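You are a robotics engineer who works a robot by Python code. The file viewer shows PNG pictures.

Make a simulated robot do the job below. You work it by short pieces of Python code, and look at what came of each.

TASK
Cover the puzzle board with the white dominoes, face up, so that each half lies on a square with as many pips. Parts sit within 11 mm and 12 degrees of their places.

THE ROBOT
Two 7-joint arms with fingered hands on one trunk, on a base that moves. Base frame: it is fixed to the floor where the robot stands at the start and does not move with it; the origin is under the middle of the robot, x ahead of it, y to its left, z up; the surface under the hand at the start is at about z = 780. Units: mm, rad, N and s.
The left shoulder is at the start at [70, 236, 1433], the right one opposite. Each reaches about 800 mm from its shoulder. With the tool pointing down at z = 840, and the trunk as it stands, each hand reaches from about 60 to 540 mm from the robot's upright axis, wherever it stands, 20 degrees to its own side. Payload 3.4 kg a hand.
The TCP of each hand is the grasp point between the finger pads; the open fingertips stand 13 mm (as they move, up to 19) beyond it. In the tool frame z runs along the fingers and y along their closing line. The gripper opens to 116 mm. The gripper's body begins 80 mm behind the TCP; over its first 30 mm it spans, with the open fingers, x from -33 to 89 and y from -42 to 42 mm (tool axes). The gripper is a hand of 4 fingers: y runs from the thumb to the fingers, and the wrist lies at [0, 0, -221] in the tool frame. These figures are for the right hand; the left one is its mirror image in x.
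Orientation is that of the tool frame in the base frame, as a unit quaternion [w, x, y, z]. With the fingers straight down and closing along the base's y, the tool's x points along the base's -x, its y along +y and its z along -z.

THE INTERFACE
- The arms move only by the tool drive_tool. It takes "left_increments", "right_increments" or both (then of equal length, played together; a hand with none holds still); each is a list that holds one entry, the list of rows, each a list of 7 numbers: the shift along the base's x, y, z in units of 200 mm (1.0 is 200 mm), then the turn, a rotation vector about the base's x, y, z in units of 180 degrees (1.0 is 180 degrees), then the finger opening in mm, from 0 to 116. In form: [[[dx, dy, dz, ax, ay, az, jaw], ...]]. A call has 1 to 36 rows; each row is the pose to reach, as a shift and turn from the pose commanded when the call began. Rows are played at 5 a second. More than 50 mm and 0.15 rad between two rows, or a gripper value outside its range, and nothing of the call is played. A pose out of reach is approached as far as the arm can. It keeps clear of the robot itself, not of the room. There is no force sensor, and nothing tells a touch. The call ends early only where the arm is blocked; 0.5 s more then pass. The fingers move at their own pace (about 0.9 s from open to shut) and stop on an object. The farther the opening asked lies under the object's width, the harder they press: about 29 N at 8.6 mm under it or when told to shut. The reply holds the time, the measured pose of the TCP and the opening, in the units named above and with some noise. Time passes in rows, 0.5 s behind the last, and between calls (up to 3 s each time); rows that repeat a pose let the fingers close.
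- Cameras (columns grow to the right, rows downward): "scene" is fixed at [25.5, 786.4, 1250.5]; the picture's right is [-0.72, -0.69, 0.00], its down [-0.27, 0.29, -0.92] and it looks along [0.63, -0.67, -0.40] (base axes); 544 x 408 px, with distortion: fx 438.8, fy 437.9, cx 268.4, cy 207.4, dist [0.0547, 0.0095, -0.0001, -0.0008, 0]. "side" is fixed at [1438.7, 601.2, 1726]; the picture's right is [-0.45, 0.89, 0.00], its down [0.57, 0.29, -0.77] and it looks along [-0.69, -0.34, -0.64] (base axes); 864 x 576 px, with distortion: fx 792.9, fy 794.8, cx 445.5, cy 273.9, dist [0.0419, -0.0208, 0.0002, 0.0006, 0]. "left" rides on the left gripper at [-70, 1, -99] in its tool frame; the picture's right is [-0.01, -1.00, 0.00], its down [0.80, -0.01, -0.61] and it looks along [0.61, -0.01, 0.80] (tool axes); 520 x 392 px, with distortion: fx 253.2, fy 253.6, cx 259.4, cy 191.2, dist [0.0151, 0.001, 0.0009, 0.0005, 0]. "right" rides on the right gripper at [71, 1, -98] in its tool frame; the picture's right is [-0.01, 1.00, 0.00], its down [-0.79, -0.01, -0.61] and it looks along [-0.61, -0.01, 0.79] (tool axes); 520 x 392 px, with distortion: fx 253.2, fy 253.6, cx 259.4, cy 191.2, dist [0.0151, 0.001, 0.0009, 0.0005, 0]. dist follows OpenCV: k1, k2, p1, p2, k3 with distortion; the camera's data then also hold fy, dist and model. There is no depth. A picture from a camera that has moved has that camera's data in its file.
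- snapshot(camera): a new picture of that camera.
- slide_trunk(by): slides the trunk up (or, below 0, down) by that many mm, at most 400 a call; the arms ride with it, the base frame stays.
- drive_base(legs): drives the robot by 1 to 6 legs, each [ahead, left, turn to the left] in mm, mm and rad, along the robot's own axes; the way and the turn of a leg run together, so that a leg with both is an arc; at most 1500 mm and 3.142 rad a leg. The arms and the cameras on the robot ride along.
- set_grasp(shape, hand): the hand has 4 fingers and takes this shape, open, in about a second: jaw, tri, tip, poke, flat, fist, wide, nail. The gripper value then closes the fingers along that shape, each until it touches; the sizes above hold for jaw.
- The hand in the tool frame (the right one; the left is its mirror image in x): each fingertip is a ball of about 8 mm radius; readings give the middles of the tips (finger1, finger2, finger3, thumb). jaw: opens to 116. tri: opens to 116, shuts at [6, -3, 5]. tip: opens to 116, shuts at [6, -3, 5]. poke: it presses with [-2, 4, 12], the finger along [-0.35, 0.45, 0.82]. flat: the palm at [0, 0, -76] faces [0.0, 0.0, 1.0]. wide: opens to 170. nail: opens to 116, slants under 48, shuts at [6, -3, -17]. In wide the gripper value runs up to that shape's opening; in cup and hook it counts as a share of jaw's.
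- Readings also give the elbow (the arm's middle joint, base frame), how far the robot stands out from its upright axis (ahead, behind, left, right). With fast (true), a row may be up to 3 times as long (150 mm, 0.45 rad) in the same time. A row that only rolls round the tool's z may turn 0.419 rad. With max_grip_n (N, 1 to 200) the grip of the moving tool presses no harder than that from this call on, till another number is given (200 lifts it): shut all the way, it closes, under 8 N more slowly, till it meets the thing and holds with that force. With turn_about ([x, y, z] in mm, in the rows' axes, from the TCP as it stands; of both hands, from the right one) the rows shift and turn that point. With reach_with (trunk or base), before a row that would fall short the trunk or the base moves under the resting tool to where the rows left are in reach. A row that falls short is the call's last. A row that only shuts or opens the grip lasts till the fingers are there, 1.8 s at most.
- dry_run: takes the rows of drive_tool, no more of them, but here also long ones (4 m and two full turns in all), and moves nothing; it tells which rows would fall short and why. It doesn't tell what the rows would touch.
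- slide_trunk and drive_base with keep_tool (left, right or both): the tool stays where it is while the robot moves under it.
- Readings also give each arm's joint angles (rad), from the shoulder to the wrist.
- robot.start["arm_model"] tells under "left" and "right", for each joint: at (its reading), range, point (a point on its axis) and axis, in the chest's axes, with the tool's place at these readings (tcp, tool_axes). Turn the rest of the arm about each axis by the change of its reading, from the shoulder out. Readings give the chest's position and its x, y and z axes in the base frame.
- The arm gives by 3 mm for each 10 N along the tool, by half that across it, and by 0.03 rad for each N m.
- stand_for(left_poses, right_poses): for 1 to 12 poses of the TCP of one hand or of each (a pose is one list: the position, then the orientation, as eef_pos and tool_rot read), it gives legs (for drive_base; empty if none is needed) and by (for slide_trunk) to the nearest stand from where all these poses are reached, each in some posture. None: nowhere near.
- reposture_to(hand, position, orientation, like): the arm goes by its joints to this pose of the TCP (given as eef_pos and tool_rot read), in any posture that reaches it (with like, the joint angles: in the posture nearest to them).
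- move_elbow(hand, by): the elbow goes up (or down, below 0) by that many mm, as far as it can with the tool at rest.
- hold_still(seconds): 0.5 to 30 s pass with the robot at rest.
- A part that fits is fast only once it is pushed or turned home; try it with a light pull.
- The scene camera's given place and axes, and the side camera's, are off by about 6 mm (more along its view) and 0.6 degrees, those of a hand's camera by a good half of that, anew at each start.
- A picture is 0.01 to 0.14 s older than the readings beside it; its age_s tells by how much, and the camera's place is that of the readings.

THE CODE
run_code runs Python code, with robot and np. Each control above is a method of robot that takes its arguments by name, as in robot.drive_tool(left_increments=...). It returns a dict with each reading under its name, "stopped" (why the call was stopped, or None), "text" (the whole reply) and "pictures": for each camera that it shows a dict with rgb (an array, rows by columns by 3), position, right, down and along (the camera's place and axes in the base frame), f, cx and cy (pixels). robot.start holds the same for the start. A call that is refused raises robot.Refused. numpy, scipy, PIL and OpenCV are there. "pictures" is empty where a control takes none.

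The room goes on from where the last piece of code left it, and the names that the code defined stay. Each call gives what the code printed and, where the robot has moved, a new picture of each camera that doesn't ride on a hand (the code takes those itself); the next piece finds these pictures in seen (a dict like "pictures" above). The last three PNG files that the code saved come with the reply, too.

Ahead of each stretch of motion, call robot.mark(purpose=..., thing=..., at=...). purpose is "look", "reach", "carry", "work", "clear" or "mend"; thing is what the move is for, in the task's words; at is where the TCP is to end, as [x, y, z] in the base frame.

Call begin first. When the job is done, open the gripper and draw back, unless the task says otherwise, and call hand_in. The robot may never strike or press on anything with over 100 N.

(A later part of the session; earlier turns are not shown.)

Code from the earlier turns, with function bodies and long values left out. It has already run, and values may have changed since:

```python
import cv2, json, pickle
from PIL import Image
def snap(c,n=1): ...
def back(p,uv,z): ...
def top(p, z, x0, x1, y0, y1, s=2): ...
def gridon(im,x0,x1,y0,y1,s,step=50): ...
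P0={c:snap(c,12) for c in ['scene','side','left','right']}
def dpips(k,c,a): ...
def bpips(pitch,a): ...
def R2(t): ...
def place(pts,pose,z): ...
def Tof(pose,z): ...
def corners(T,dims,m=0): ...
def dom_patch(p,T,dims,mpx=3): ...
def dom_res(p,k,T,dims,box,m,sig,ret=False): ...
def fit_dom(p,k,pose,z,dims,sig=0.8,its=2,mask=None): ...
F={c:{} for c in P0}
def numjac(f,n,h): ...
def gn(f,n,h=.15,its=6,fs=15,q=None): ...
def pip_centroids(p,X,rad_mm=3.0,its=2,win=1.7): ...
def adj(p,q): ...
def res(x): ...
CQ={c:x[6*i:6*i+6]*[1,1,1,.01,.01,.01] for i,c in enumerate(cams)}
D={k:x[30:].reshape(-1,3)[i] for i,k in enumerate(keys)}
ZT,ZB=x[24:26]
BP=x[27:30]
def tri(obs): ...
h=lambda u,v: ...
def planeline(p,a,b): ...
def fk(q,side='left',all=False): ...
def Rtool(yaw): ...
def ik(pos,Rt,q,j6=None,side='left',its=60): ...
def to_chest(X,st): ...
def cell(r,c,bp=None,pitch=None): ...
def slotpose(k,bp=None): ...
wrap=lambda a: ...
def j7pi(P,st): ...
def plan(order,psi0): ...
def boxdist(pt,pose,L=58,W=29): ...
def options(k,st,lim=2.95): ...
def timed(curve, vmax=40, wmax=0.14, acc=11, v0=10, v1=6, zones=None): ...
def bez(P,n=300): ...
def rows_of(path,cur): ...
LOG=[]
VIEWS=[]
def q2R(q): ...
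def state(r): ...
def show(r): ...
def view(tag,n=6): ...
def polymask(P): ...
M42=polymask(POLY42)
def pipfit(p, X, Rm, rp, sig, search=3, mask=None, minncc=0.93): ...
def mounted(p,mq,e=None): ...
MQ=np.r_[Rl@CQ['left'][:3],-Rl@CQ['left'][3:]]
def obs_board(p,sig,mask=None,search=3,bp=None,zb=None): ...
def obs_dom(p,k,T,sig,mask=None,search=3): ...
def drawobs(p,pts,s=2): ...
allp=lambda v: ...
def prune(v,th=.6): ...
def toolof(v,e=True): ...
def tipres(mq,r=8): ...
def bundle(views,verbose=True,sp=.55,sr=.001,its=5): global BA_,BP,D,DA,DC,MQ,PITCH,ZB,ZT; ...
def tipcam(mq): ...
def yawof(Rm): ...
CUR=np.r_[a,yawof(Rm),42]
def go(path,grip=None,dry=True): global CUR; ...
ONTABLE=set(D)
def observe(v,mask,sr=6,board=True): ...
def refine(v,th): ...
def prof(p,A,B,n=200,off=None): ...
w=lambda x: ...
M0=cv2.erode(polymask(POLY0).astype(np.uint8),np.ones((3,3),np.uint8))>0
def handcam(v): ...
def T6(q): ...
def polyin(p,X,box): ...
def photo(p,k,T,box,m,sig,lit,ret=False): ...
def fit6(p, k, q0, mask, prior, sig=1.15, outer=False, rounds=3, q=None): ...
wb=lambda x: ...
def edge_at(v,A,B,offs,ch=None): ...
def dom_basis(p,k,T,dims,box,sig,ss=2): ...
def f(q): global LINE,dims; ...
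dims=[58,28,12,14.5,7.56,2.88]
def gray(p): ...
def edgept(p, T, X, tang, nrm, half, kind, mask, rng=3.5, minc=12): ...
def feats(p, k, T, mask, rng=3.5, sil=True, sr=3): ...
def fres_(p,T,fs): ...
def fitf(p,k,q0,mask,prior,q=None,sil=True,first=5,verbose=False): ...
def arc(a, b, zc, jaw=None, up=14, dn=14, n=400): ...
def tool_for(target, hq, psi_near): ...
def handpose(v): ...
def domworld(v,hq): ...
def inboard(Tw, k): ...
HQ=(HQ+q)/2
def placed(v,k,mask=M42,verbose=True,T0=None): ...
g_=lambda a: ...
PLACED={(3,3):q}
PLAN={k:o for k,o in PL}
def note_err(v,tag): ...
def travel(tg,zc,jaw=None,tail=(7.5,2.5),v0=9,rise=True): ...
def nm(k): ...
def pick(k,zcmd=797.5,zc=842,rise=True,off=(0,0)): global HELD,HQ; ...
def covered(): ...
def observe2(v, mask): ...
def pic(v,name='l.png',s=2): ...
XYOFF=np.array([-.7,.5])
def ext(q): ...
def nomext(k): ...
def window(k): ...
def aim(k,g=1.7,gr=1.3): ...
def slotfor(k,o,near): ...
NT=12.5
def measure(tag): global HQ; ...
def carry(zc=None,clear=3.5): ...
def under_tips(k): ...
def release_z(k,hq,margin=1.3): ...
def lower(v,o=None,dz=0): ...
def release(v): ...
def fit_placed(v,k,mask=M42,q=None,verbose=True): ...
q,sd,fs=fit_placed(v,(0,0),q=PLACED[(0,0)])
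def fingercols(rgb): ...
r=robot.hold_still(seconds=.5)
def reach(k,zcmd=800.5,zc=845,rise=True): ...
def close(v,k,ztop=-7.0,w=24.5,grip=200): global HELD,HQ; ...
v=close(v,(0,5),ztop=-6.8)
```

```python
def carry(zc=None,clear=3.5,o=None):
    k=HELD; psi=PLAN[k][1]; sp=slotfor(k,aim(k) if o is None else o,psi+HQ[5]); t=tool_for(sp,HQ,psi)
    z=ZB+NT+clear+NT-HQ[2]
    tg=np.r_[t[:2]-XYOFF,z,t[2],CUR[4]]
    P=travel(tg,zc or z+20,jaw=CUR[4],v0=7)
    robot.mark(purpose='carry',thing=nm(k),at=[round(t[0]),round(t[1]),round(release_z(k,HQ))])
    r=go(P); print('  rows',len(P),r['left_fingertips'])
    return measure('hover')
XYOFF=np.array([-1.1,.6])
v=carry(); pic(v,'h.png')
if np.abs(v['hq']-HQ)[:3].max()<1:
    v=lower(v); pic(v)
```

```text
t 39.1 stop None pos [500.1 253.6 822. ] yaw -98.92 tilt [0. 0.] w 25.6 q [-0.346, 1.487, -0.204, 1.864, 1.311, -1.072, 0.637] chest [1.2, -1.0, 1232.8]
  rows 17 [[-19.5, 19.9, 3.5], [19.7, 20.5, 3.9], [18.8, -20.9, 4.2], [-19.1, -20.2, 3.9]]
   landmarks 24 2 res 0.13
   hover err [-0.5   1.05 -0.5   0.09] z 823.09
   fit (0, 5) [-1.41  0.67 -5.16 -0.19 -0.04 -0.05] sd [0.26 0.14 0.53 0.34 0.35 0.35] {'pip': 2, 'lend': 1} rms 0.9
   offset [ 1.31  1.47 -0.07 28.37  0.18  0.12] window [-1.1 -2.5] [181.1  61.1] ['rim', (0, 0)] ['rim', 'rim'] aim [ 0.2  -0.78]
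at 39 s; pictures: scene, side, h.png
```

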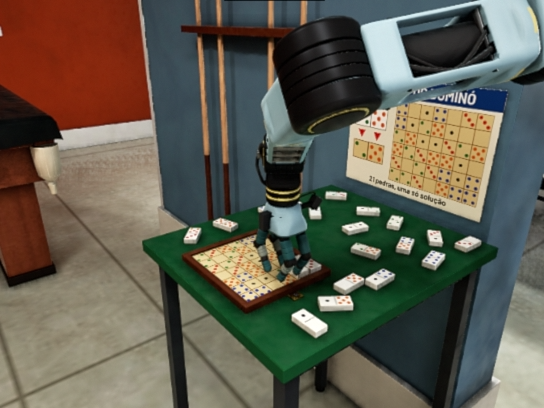

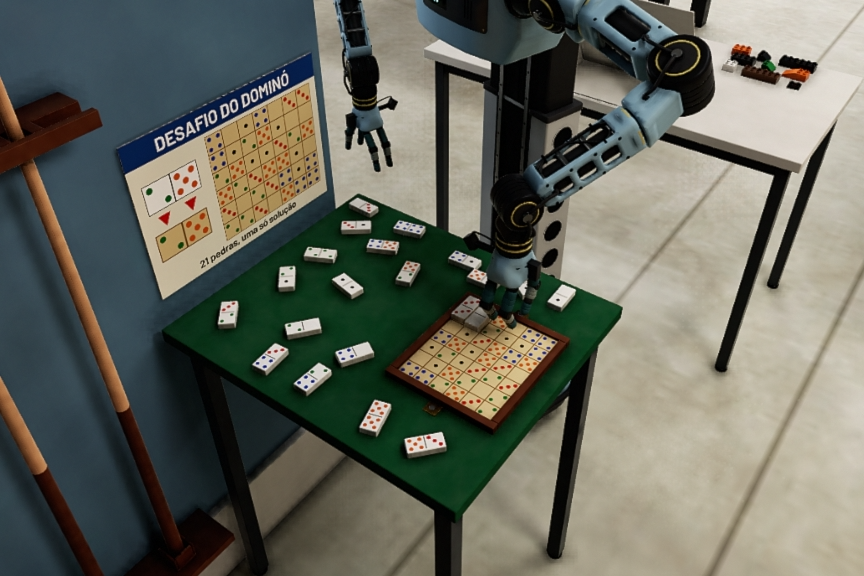

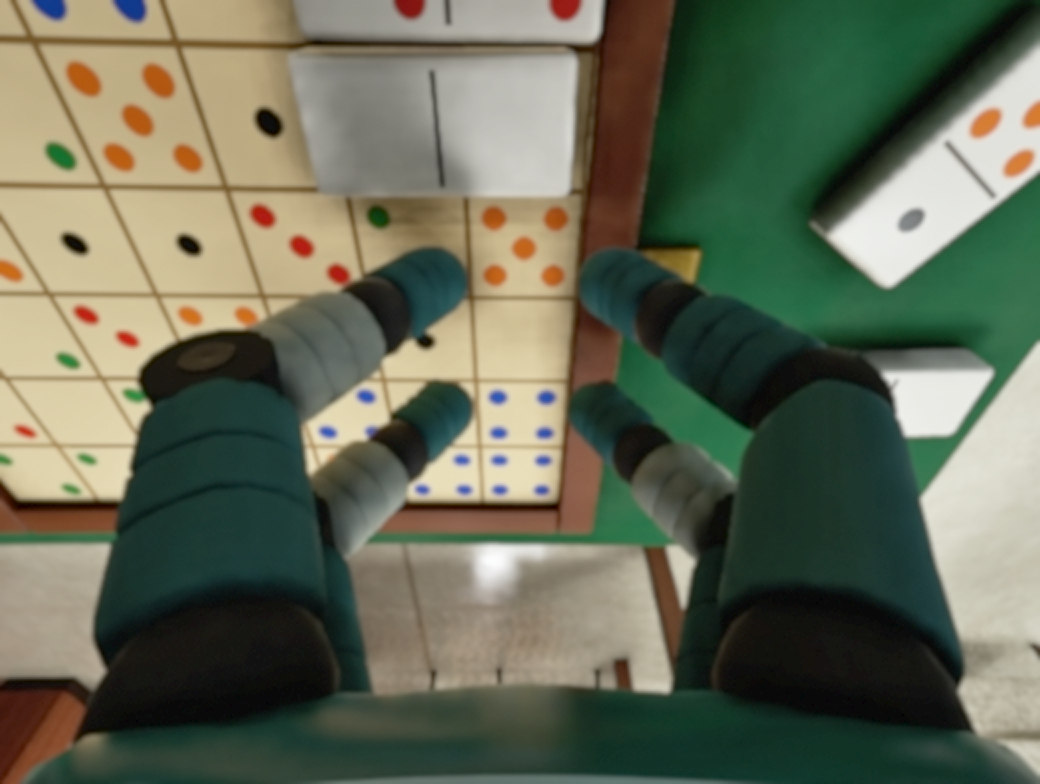

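```python
def fixed(c,n=10):
    p=snap(c,n); return adj(p,CQ[c])
s=fixed('side'); sc_=fixed('scene')
B2=(300,560,0,300)
Image.fromarray(np.hstack([gridon(top(s,ZT,*B2,s=2.6),*B2,2.6),gridon(top(sc_,ZT,*B2,s=2.6),*B2,2.6)])).save('a.png')
print(D[(1,4)],D[(1,5)])
```

```text
[373.90464237 110.48616631  -1.66494377] [389.970689   235.3173059   -2.32646231]
at 39 s; pictures: a.png
```

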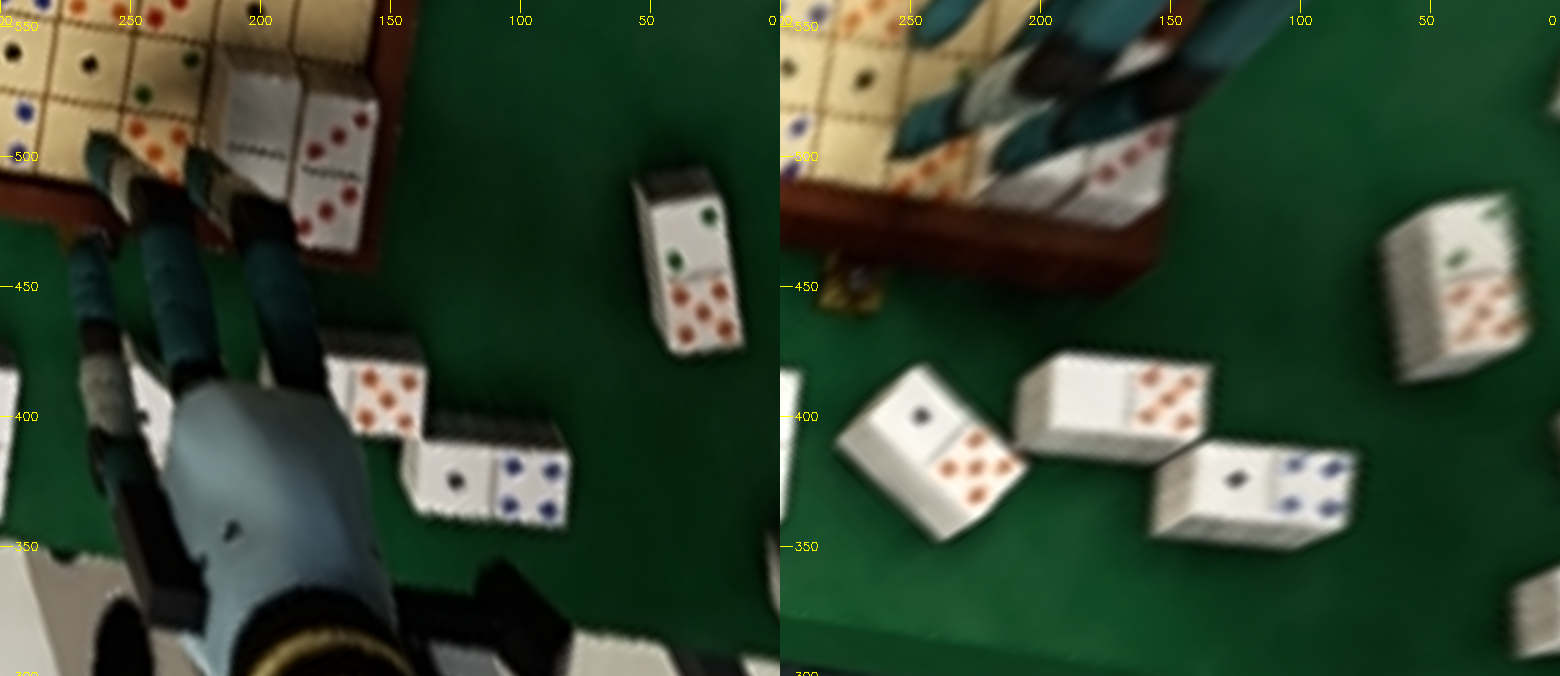

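```python
D[(0,5)]=np.array([408,165,np.radians(-95)]); D[(1,4)]=D[(1,4)]+[0,-2,0]
for k in((0,5),(1,4)):
    a=fit_dom(sc_,k,D[k],ZT,dims,sig=.7,its=3); b=fit_dom(s,k,D[k],ZT,dims,sig=.45,its=3); print(k,a,b)
    D[k]=a[0] if k==(0,5) else b[0]
for v_ in VIEWS:
    for k in((0,5),(1,4)): v_['od'][k]=[]
for c in ('side','scene','right'):
    for k in((0,5),(1,4)): P0[c]['od'][k]=[]; F[c].pop(k,None)
PLAN[(0,5)]=(np.radians(-95),np.radians(-99),0,0)
def reach(k,zcmd=801,zc=845,rise=True,along=0,purpose='reach'):
    d=D[k]; psi=PLAN[k][0]+wrap(2*(d[2]-PLAN[k][0]))/2
    tg=np.r_[d[:2]-XYOFF+R2(psi)@[along,0],zcmd,psi,42]
    P=travel(tg,zc,rise=rise)
    robot.mark(purpose=purpose,thing=nm(k),at=[round(d[0]),round(d[1]),799])
    r=go(P); print('  rows',len(P))
    ONTABLE.discard(k)
    v=view('at%d%d'%k,8); observe2(v,M42); note_err(v,'at')
    y0=wrap(d[2]-psi); y0=0 if abs(y0)<1.5 else np.pi
    a,Rm=toolof(v); x0=R2(-psi)@(d[:2]-a[:2])
    q,sd,fs=fitf(handcam(v),k,[x0[0],x0[1],ZT-a[2],0,0,y0],M42,[2,2,.4,.003,.003,.04],verbose=True)
    v['hq']=q; v['n']=len(fs); return v
ONTABLE.discard((1,4))
v=reach((0,5),along=-3.5,zc=836,purpose='mend'); pic(v)
```

```text
(0, 5) (array([407.42947057, 165.75395779,  -1.65686332]), np.float64(36.2826411459758)) (array([408.92927111, 161.55385519,  -1.7205656 ]), np.float64(52.482104484287966))
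(1, 4) (array([373.90633979, 110.3983778 ,  -1.66356026]), np.float64(23.8084301739558)) (array([374.19709774, 110.37996218,  -1.67210438]), np.float64(38.98602244713405))
t 41.3 stop None pos [408.  169.7 800.8] yaw -94.78 tilt [0.08 0.08] w 42.8 q [-0.304, 1.265, -0.344, 2.168, 0.925, -1.239, 1.072] chest [0.9, -1.2, 1232.8]
  rows 9
   landmarks 7 5 res 0.06
   at err [-0.08  1.05  0.02  0.06] z 801.02
   fit (0, 5) [ 4.04 -0.83 -8.71 -0.09 -0.12 -0.58] sd [0.1  0.04 0.18 0.18 0.16 0.13] {'pip': 10, 'line': 4, 'lend': 2, 'ntop': 3, 'far': 3, 'side': 10} rms 0.9
at 41 s; pictures: scene, side, l.png
```

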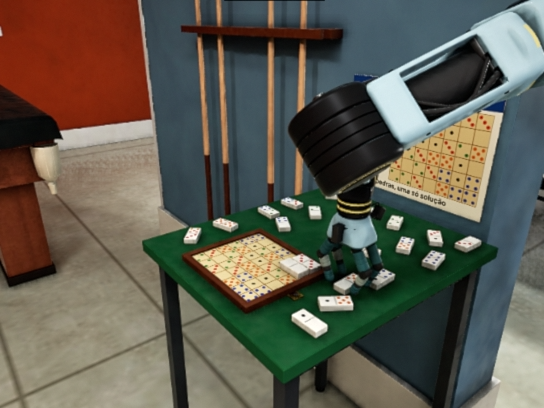

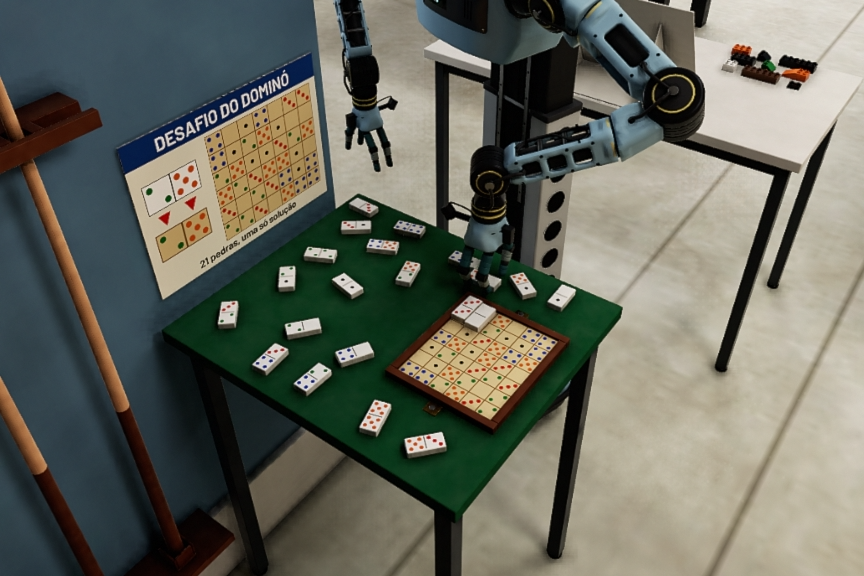

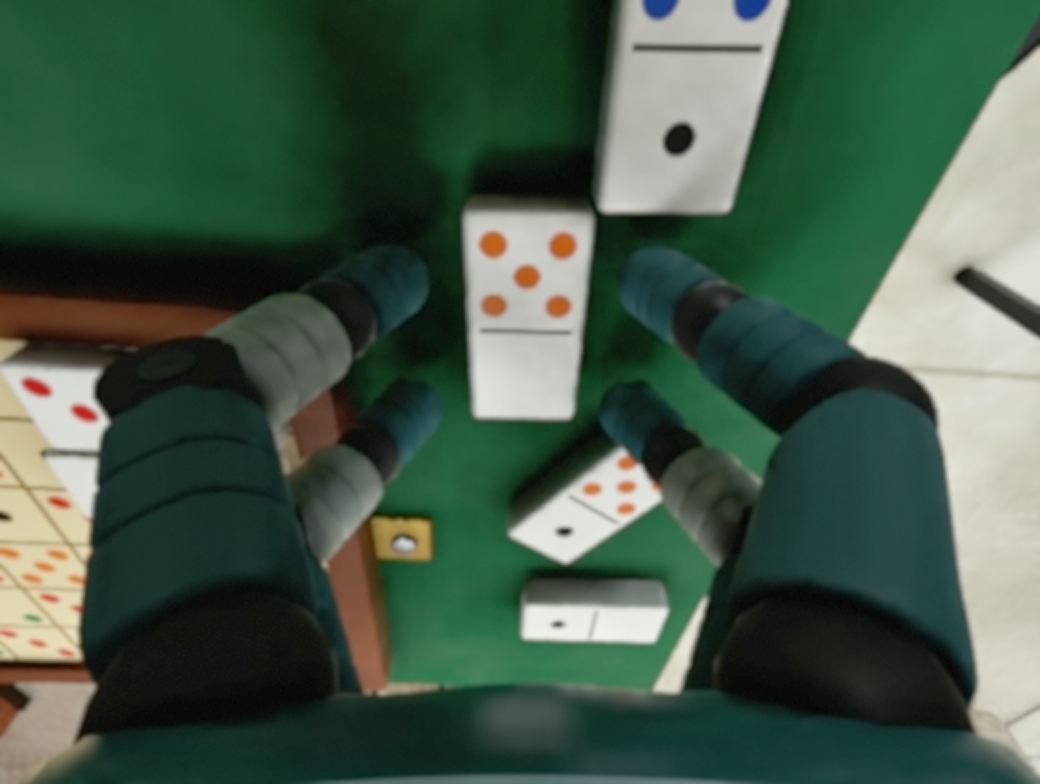

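```python
def close(v,k,ztop=-6.3,w=0,grip=8,centre=True):
    global HQ,HELD
    q=v['hq']; tg=CUR.copy(); tg[2]+=q[2]-ztop
    if abs(q[1])>1: tg[:2]+=R2(CUR[3])@[0,q[1]]
    x0=q[0]
    if centre and abs(q[0])>1.5: tg[:2]+=R2(CUR[3])@[q[0],0]; x0=0
    a=tg.copy(); a[4]=35; b=tg.copy(); b[4]=w
    r=go([a,b],grip=grip,dry=False); print('  ',r['left_fingertips']); HELD=k
    v=view('grip%d%d'%k,8); observe2(v,M0); note_err(v,'grip')
    HQ,sd,fs=fitf(handcam(v),k,[x0,0,ZT-toolof(v)[0][2],0,0,np.round(q[5]/np.pi)*np.pi],M0,[2,1.5,.5,.008,.008,.04],verbose=True)
    return v
ONTABLE.add((1,4))
v=close(v,(0,5),ztop=-6.5,centre=False)
robot.mark(purpose='carry',thing=nm((0,5)),at=[500,254,808])
a=CUR.copy();a[2]+=5;b=CUR.copy();b[2]+=14
r=go([a,b]); print(r['left_fingertips'])
v=view('lift05',8); q,sd,fs=fitf(handcam(v),(0,5),HQ,M0,[2,2,2,.03,.03,.05],verbose=True); pic(v)
```

```text
t 43.1 stop None pos [407.8 170.7 799. ] yaw -94.78 tilt [0.08 0.08] w 25.5 q [-0.304, 1.26, -0.349, 2.161, 0.918, -1.236, 1.066] chest [0.9, -1.2, 1232.8]
   [[-19.0, 19.1, 4.0], [18.6, 19.0, 5.1], [19.1, -19.4, 3.4], [-18.8, -19.9, 4.2]]
   landmarks 10 5 res 0.07
   grip err [-0.11  1.85 -0.89  0.15] z 797.90
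   fit (0, 5) [ 4.88 -0.08 -5.31 -0.56 -0.32 -0.09] sd [0.14 0.04 0.23 0.43 0.26 0.16] {'pip': 10, 'line': 4, 'lend': 2, 'ntop': 3, 'far': 3, 'side': 9} rms 1.3
t 44.1 stop None pos [406.9 171.  812.3] yaw -94.78 tilt [0.08 0.08] w 25.4 q [-0.323, 1.309, -0.314, 2.197, 0.958, -1.236, 1.087] chest [0.9, -1.2, 1232.8]
[[-19.0, 19.1, 4.0], [19.0, 18.3, 4.3], [19.1, -19.4, 3.4], [-18.8, -19.9, 4.2]]
   fit (0, 5) [ 4.77 -0.2  -5.47 -0.71 -0.05  0.2 ] sd [0.16 0.04 0.27 0.46 0.33 0.17] {'pip': 10, 'line': 4, 'lend': 2, 'ntop': 3, 'far': 3, 'side': 9} rms 1.4
at 44 s; pictures: scene, side, l.png
```

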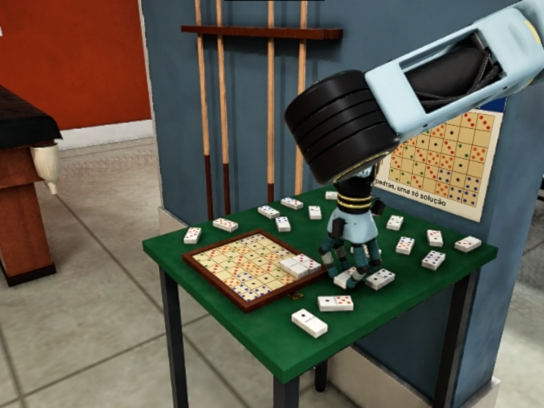

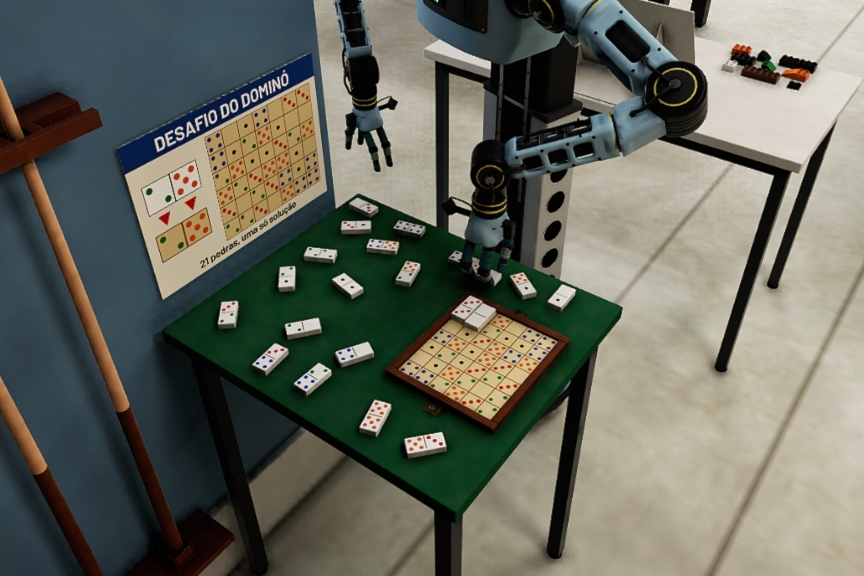

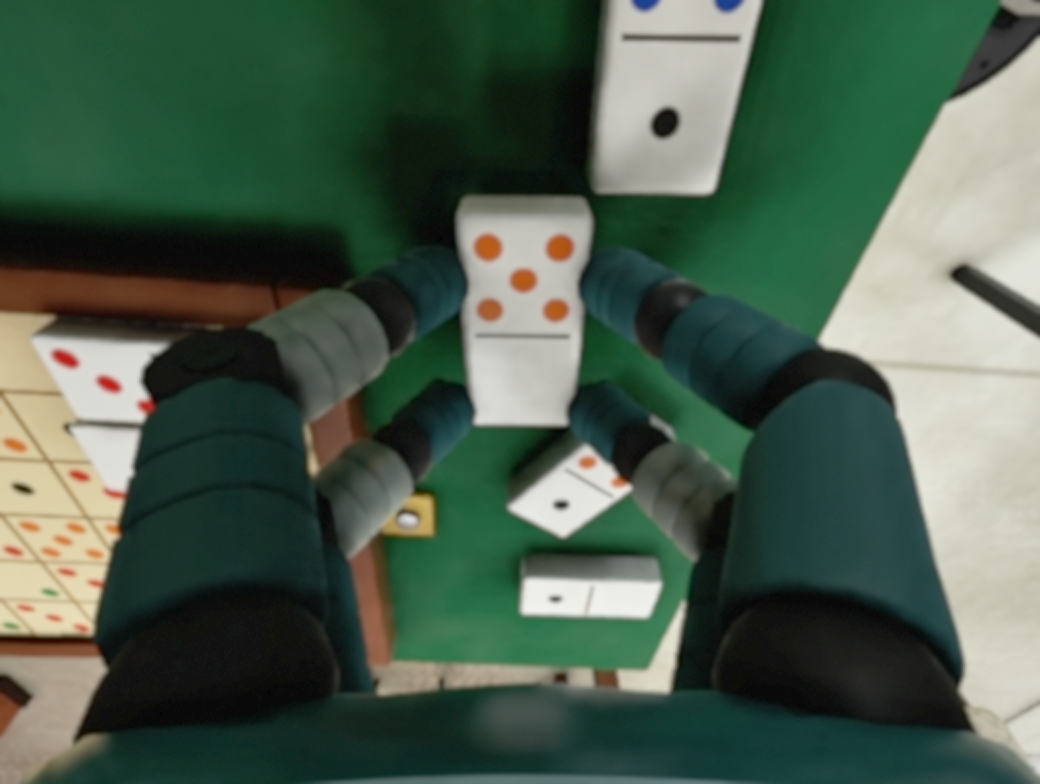

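```python
HQ=q
def measure(tag):
    k=HELD; v=view(tag+'%d%d'%k,8); observe2(v,M0); note_err(v,tag)
    q,sd,fs=fitf(handcam(v),k,HQ,M0,[.25,.25,.4,.006,.006,.006],first=3,sil=False,verbose=True)
    o=inboard(domworld(v,q),k); lo,hi,wl,wh=window(k)
    print('   offset',np.round(o,2),'window',np.round(lo,1),np.round(hi,1),wl,wh,'aim',np.round(aim(k),2))
    v['hq']=q; v['o']=o; v['ok']=sd is not None and sum(f[0]=='line' for f in fs)>=3 and np.abs(q-HQ)[:3].max()<1.2 and np.abs(q-HQ)[3:].max()<.03
    return v
XYOFF=np.array([-.7,.9])
v=carry(zc=838); pic(v,'h.png')
if v['ok']:
    v=lower(v); pic(v)
```

```text
t 46.4 stop None pos [501.8 260.  823.9] yaw -99.24 tilt [ 0.16 -0.01] w 25.5 q [-0.41, 1.525, -0.166, 1.861, 1.339, -1.031, 0.63] chest [1.2, -0.9, 1232.8]
  rows 9 [[-19.0, 19.1, 4.0], [19.0, 18.3, 4.3], [19.1, -19.4, 3.4], [-18.8, -19.9, 4.2]]
   landmarks 22 2 res 0.12
   hover err [-0.66  2.24 -0.11 -0.04] z 823.43
   fit (0, 5) [ 4.93 -0.25 -5.44 -0.24 -0.37  0.26] sd [0.13 0.05 0.22 0.41 0.31 0.17] {'pip': 10, 'line': 4, 'lend': 2} rms 1.2
   offset [-0.    0.33  0.02 28.43  0.02  0.49] window [-1.1 -2.5] [181.1  61.1] ['rim', (0, 0)] ['rim', 'rim'] aim [ 0.2  -0.78]
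  lower by 14.9 to 808.6
t 47.7 stop None pos [499.4 257.8 809.2] yaw -99.24 tilt [0.09 0.07] w 25.5 q [-0.33, 1.403, -0.206, 1.829, 1.246, -1.103, 0.606] chest [0.9, -0.9, 1232.8]
   landmarks 19 1 res 0.11
   down err [-1.08  1.42 -0.06  0.04] z 808.61
   fit (0, 5) [ 4.89 -0.26 -5.51 -0.2  -0.37  0.28] sd [0.13 0.05 0.21 0.42 0.3  0.17] {'pip': 10, 'line': 4, 'lend': 2, 'ntop': 2} rms 1.4
   offset [-0.11 -1.57  0.1  13.53  0.08  0.28] window [-1.1 -2.5] [181.1  61.1] ['rim', (0, 0)] ['rim', 'rim'] aim [ 0.2  -0.78]
at 48 s; pictures: scene, side, h.png, l.png
```

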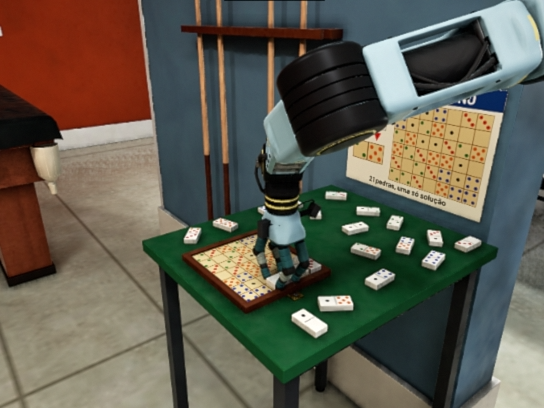

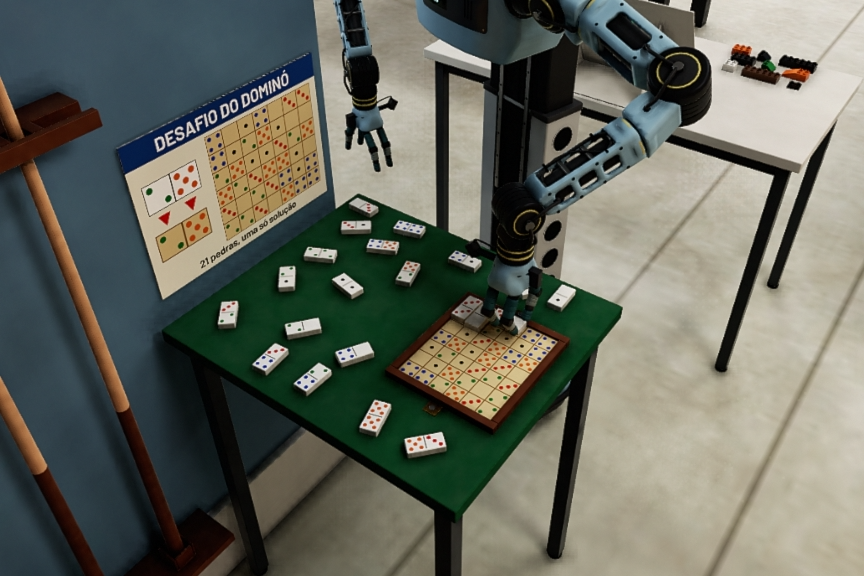

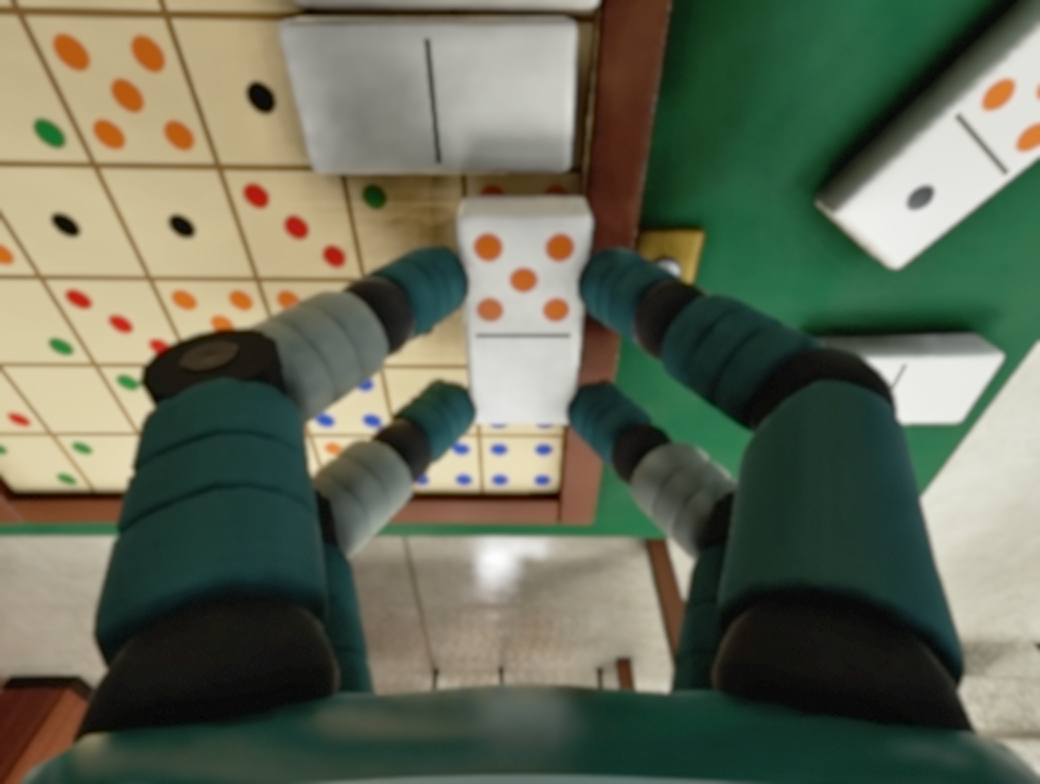

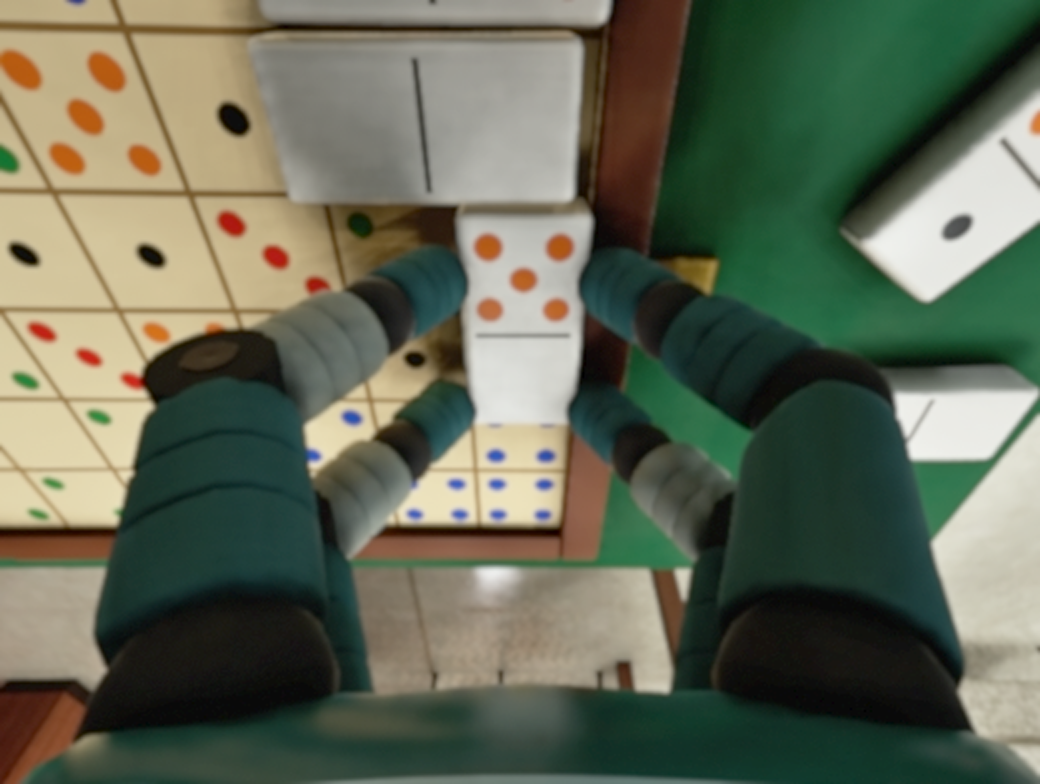

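```python
def release(v,grip=200,w=42,trace=0):
    k=HELD; Tw=domworld(v,v['hq']); qq=np.r_[Tw[1],0,0,np.arctan2(Tw[0][1,0],Tw[0][0,0])]
    op=CUR.copy(); op[4]=w
    robot.mark(purpose='clear',thing=nm(k),at=CUR[:3].round().tolist())
    r=go([op],dry=False,grip=grip); print('  ',r['left_fingertips'])
    for i in range(trace):
        s=robot.snapshot(camera='left')['pictures']['left']; print(fingercols(s['rgb'])[1::2],s['age_s'],end=' ')
    PLACED[k]=np.r_[qq[:2],ZB+NT,0,0,qq[5]]
    v2=view('rel%d%d'%k,8); observe2(v2,M42); note_err(v2,'rel')
    q,sd,fs=fit_placed(v2,k,q=qq)
    o=inboard(T6(q),k); print('   LAID',k,np.round(o,2),'moved',np.round(o[:3]-v['o'][:3],2))
    p=mounted(v2,MQ,v2['e'])
    v2['ok']=sd is not None and abs(o[3]-NT)<1.2 and np.abs(o[4:]).max()<2.5
    if v2['ok']:
        q,sd,fs=fitf(p,k,np.r_[q[:2],ZB+NT,0,0,q[5]],M42,[3,3,.1,.001,.001,.05],sil=False,first=2.5); print('   flat',np.round(inboard(T6(q),k),2))
    else: print('   !!! NOT FLAT')
    PLACED[k]=q; return v2
v=release(v,trace=12); pic(v)
```

```text
t 49.0 stop None pos [499.7 257.5 808.7] yaw -99.24 tilt [ 0.16 -0.01] w 43.8 q [-0.33, 1.401, -0.206, 1.827, 1.244, -1.101, 0.606] chest [1.1, -1.0, 1232.8]
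   [[-19.2, 28.6, 4.8], [19.0, 29.4, 5.2], [19.8, -29.8, 3.7], [-18.3, -29.2, 3.9]]
[314, -1] 0.084 [314, -1] 0.084 [314, -1] 0.084 [314, -1] 0.084 [314, -1] 0.084 [314, -1] 0.084 [315, -1] 0.084 [314, -1] 0.084 [314, -1] 0.084 [315, -1] 0.084 [315, -1] 0.084 [316, -1] 0.084    landmarks 22 1 res 0.12
   rel err [-0.9   1.17 -0.63  0.02] z 808.05
   fit (0, 5) [501.   252.26 802.65  -0.44  -0.3  -99.39] sd [0.05 0.14 0.23 0.38 0.47 0.17] {'pip': 10, 'line': 4, 'lend': 2, 'ntop': 2} rms 1.2
   LAID (0, 5) [ 1.04 -2.   -0.4  13.09 -0.36  0.39] moved [ 1.16 -0.42 -0.5 ]
   flat [ 0.97 -1.66 -0.26 12.58 -0.   -0.  ]
at 49 s; pictures: scene, side, l.png
```

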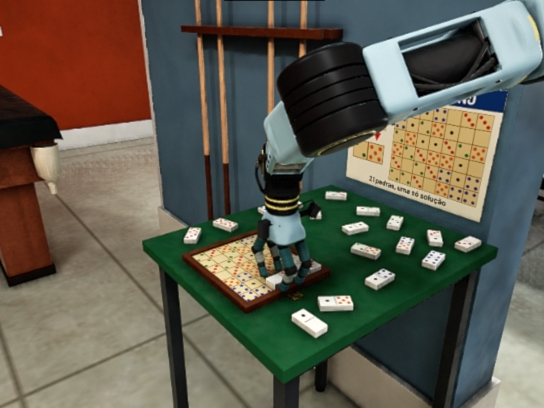

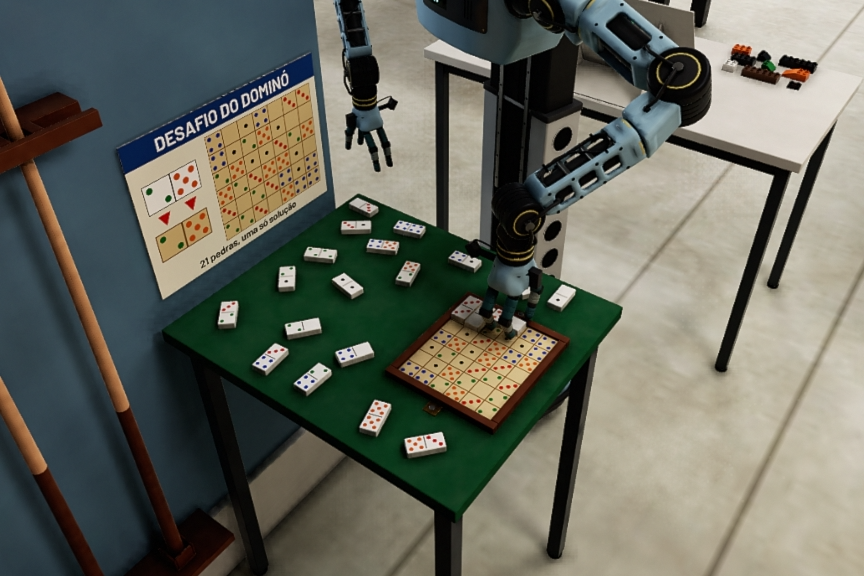

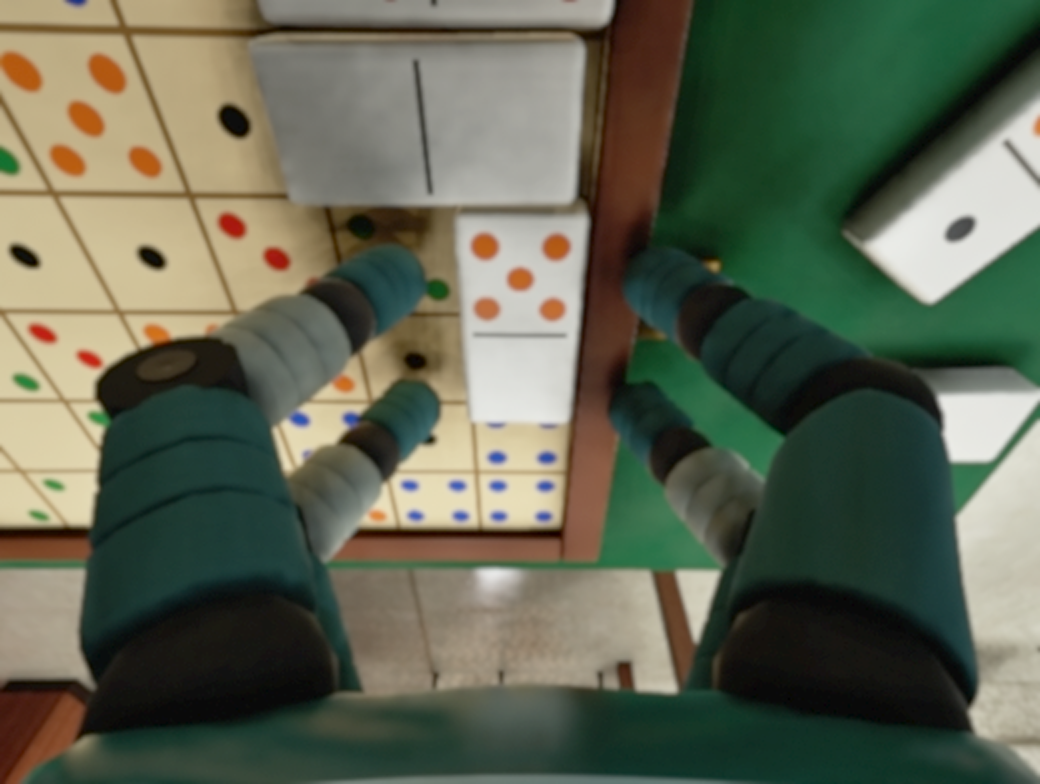

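```python
NT=12.7
def fetch(k,ztop=-6.5,**kw):
    v=reach(k,**kw)
    q=v['hq']
    if v['n']<10 or abs(q[0])>5 or abs(q[1])>4: pic(v); raise RuntimeError('check the pick')
    v=close(v,k,ztop=ztop)
    w=LOG[-1]['left_width']
    if not(22<w<28) or not(-7.2<HQ[2]<-2.5): pic(v); raise RuntimeError('check the grip')
    return v
def fits(v,m=.25):
    lo,hi,wl,wh=window(HELD); o=v['o']; e=nomext(HELD); half=(e[1]-e[0])[::-1]/2*abs(np.radians(o[2]))
    return ((o[:2]-half-lo>np.array([m if w=='rim' else -.2 for w in wl]))&(hi-o[:2]-half>np.array([m if w=='rim' else -.2 for w in wh]))).all()
k=(4,4)
v=fetch(k); v=carry(); pic(v,'h.png')
if v['ok']:
    v=lower(v)
    if v['ok'] and fits(v): v=release(v)
    pic(v)
```

```text
t 52.6 stop None pos [332.3 -31.3 800.9] yaw -84.41 tilt [0. 0.] w 43.5 q [0.173, 0.531, -0.852, 2.073, 0.483, -1.749, 1.506] chest [1.0, -1.0, 1232.6]
  rows 15
   landmarks 0 11 res 0.06
   at err [-0.19  1.13 -0.53 -0.1 ] z 800.47
   fit (4, 4) [ 0.37 -0.47 -7.93  0.02 -0.29  0.06] sd [0.1  0.02 0.17 0.15 0.17 0.06] {'pip': 16, 'line': 4, 'lend': 2, 'ntop': 3, 'far': 3, 'side': 10} rms 0.6
t 54.1 stop None pos [331.8 -32.9 797. ] yaw -84.41 tilt [0. 0.] w 26.4 q [0.169, 0.531, -0.855, 2.066, 0.48, -1.744, 1.506] chest [1.0, -1.0, 1232.6]
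   [[-19.0, 19.6, 4.0], [18.7, 18.8, 4.3], [18.9, -21.2, 3.9], [-19.9, -20.1, 3.7]]
   landmarks 0 12 res 0.09
   grip err [-0.72  0.78 -1.34 -0.1 ] z 798.23
   fit (4, 4) [-0.04 -0.55 -5.48  0.18 -0.36  0.46] sd [0.14 0.02 0.22 0.3  0.24 0.09] {'pip': 12, 'line': 4, 'lend': 2, 'ntop': 3, 'far': 3, 'side': 6} rms 0.8
t 58.7 stop None pos [510.4 311.  823.1] yaw -99.41 tilt [-0.01 -0.16] w 0.0 q [-0.314, 1.728, -0.429, 1.756, 1.602, -0.808, 0.44] chest [1.5, -0.3, 1233.7]
  rows 16 [[-19.3, 5.2, 4.2], [19.2, 4.5, 5.0], [19.0, -6.9, 4.4], [-19.3, -6.8, 3.8]]
   landmarks 23 1 res 0.10
   hover err [ 0.34  1.7  -0.25 -0.01] z 823.69
   fit (4, 4) [ -0.67  -0.47 -11.04   0.14  -0.7    0.37] sd [0.47 0.08 0.7  0.31 0.49 0.27] {'pip': 4, 'ntop': 2} rms 12.6
   offset [ 1.23 -0.13 -0.1  23.08 -0.22  0.77] window [-1.1 -3.6] [181.1   1.1] ['rim', (0, 5)] ['rim', 'rim'] aim [ 0.2  -1.63]
at 59 s; pictures: scene, side, h.png
```

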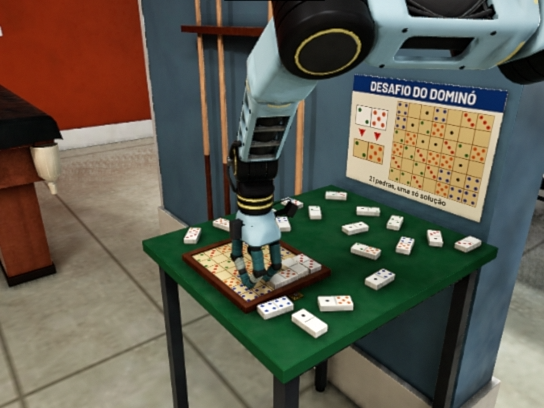

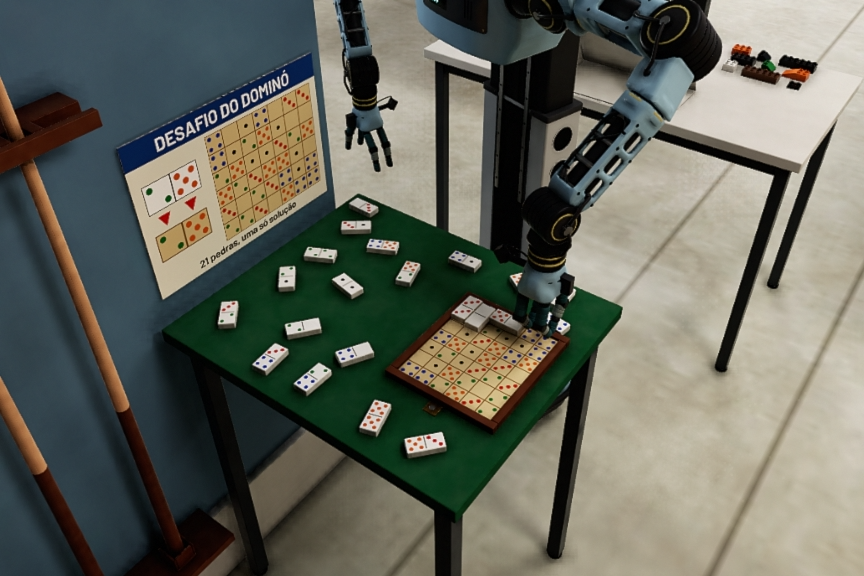

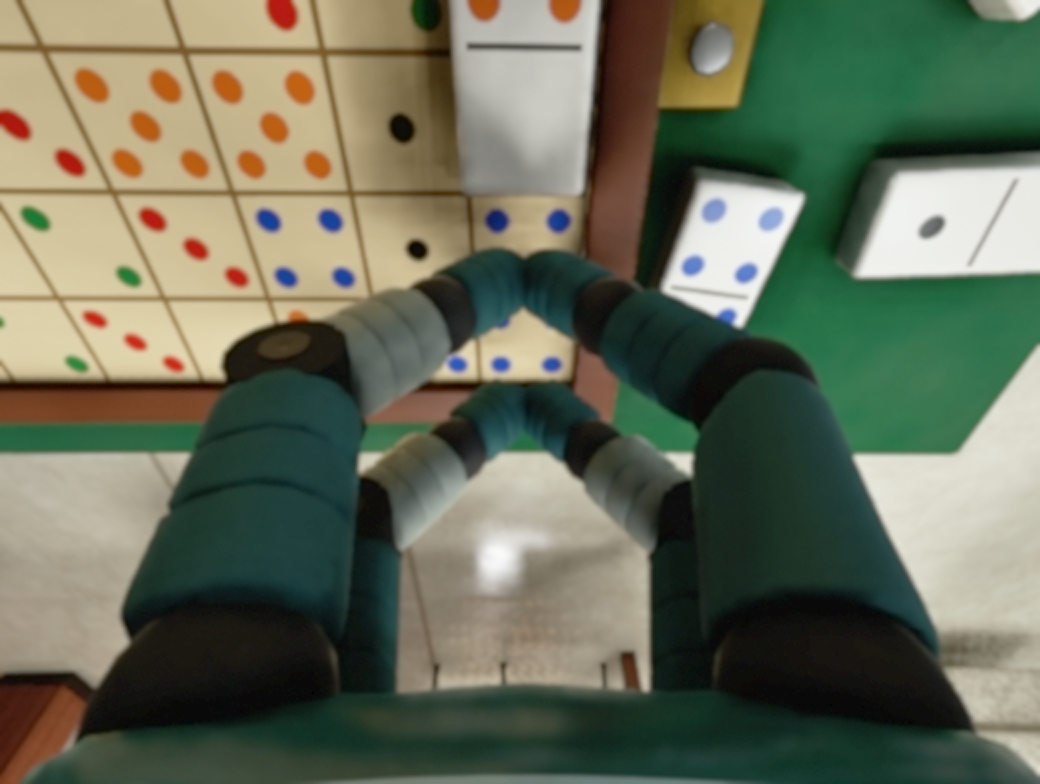

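```python
v=VIEWS[-1]; p=mounted(v,MQ,v['e']); gray(p)
ALL=np.ones((392,520),bool)
a=back(p,[[(742/2),(214/2)],[(720/2),(269/2)]],ZT); print(a)
dirv=a[0]-a[1]; yaw=np.arctan2(dirv[1],dirv[0]); c=a.mean(0)[:2]-14.5*dirv[:2]/np.linalg.norm(dirv)
mk=ALL.copy(); cv2.fillPoly(mk.view(np.uint8),[np.array([(255,120),(330,142),(410,170),(410,392),(255,392)])],0)
q,sd,fs=fitf(p,(4,4),[c[0],c[1],ZT,0,0,yaw],mk,[3,3,1,.03,.03,.1],verbose=True)
d44=np.r_[q[:2],q[5]]; print('in board',ext(q),(corners(T6(q),dims)[:4,:2]-BP[:2])@R2(BP[2]))
q01,sd,fs=fitf(p,(0,1),np.r_[D[(0,1)][:2],ZT,0,0,D[(0,1)][2]],ALL,[3,3,.3,.005,.005,.1],verbose=True); print(D[(0,1)],ext(q01))
q5,sd,fs=fitf(p,(0,5),PLACED[(0,5)],ALL,[3,3,.2,.003,.003,.1],verbose=True); print(np.round(inboard(T6(q5),(0,5)),2))
sc_=fixed('scene'); B2=(330,600,130,420)
Image.fromarray(np.hstack([gridon(top(p,ZT,*B2,s=2.6),*B2,2.6),gridon(top(sc_,ZT,*B2,s=2.6),*B2,2.6)])).save('a.png')
```

```text
[[451.84410204 296.92575966 792.48165514]
 [456.08359007 311.42696614 792.48165514]]
   fit (4, 4) [ 458.44  318.13  792.09    0.11   -0.14 -107.64] sd [0.16 0.19 0.35 0.51 0.6  0.25] {'pip': 8, 'line': 3, 'lend': 1, 'ntop': 3, 'side': 5} rms 1.4
in board [[-159.54733893   25.67854486]
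 [-123.14845281   87.2278876 ]] [[-131.86544037   25.67854486]
 [-159.54733893   29.88688054]
 [-150.83035136   87.2278876 ]
 [-123.14845281   83.01955192]]
   fit (0, 1) [389.54 309.74 792.28  -0.29   0.14  -6.83] sd [0.25 0.17 0.29 0.28 0.24 0.24] {'pip': 2, 'line': 4, 'lend': 2, 'ntop': 3, 'side': 8} rms 0.9
[389.69231588 309.90393723  -0.12603727] [[-237.60111056   22.32161888]
 [-178.59034601   52.47957807]]
   fit (0, 5) [501.37 252.35 802.26   0.01  -0.   -99.7 ] sd [0.04 0.02 0.19 0.17 0.17 0.19] {'line': 4, 'lend': 2, 'side': 8} rms 0.6
[ 1.36 -1.81 -0.71 12.69 -0.   -0.01]
at 59 s; pictures: a.png
```

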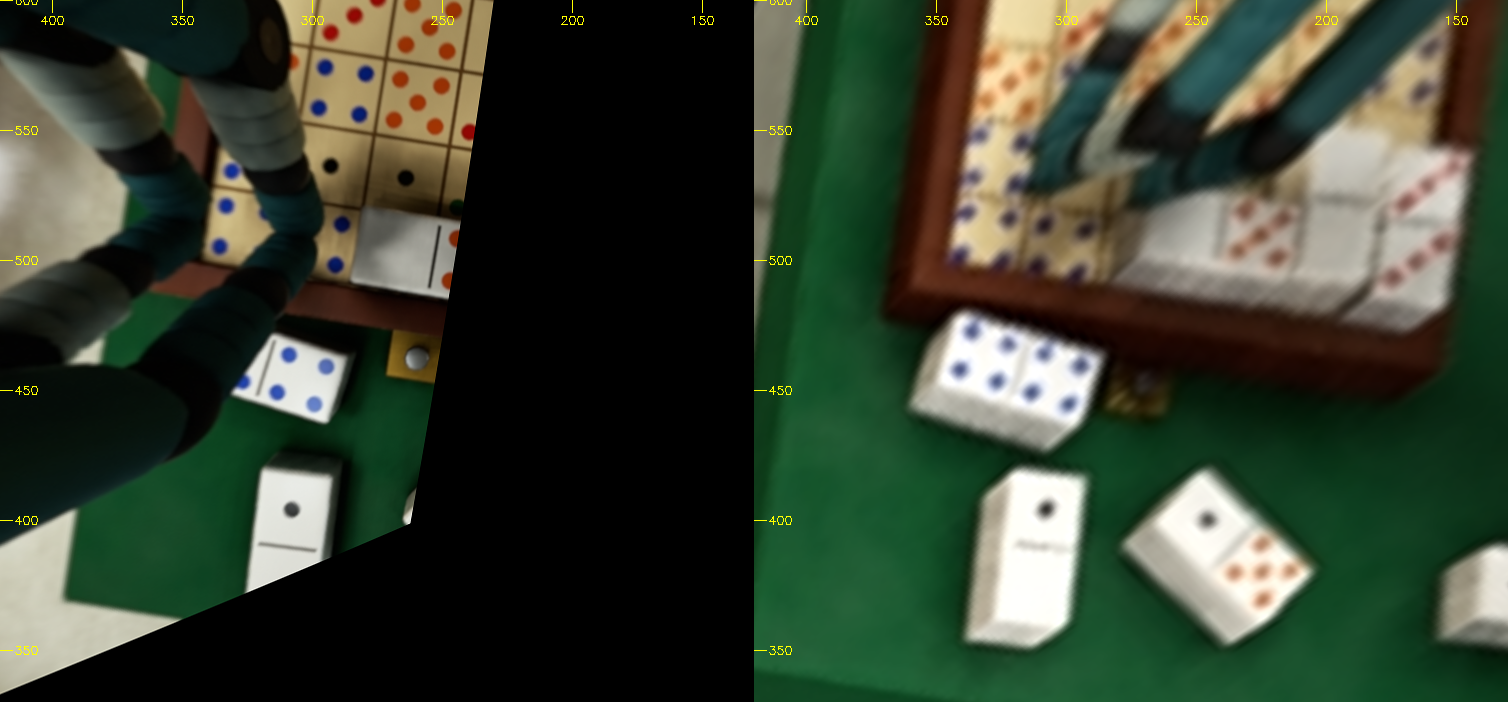

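```python
D[(4,4)]=d44
for v_ in VIEWS: v_['od'][(4,4)]=[] if 'od' in v_ else None
```

```text
Traceback (most recent call last):
  File "code49", line 3, in <module>
    for v_ in VIEWS: v_['od'][(4,4)]=[] if 'od' in v_ else None
                     ~~^^^^^^
KeyError: 'od'
at 59 s; pictures: none, as the robot has not moved
```

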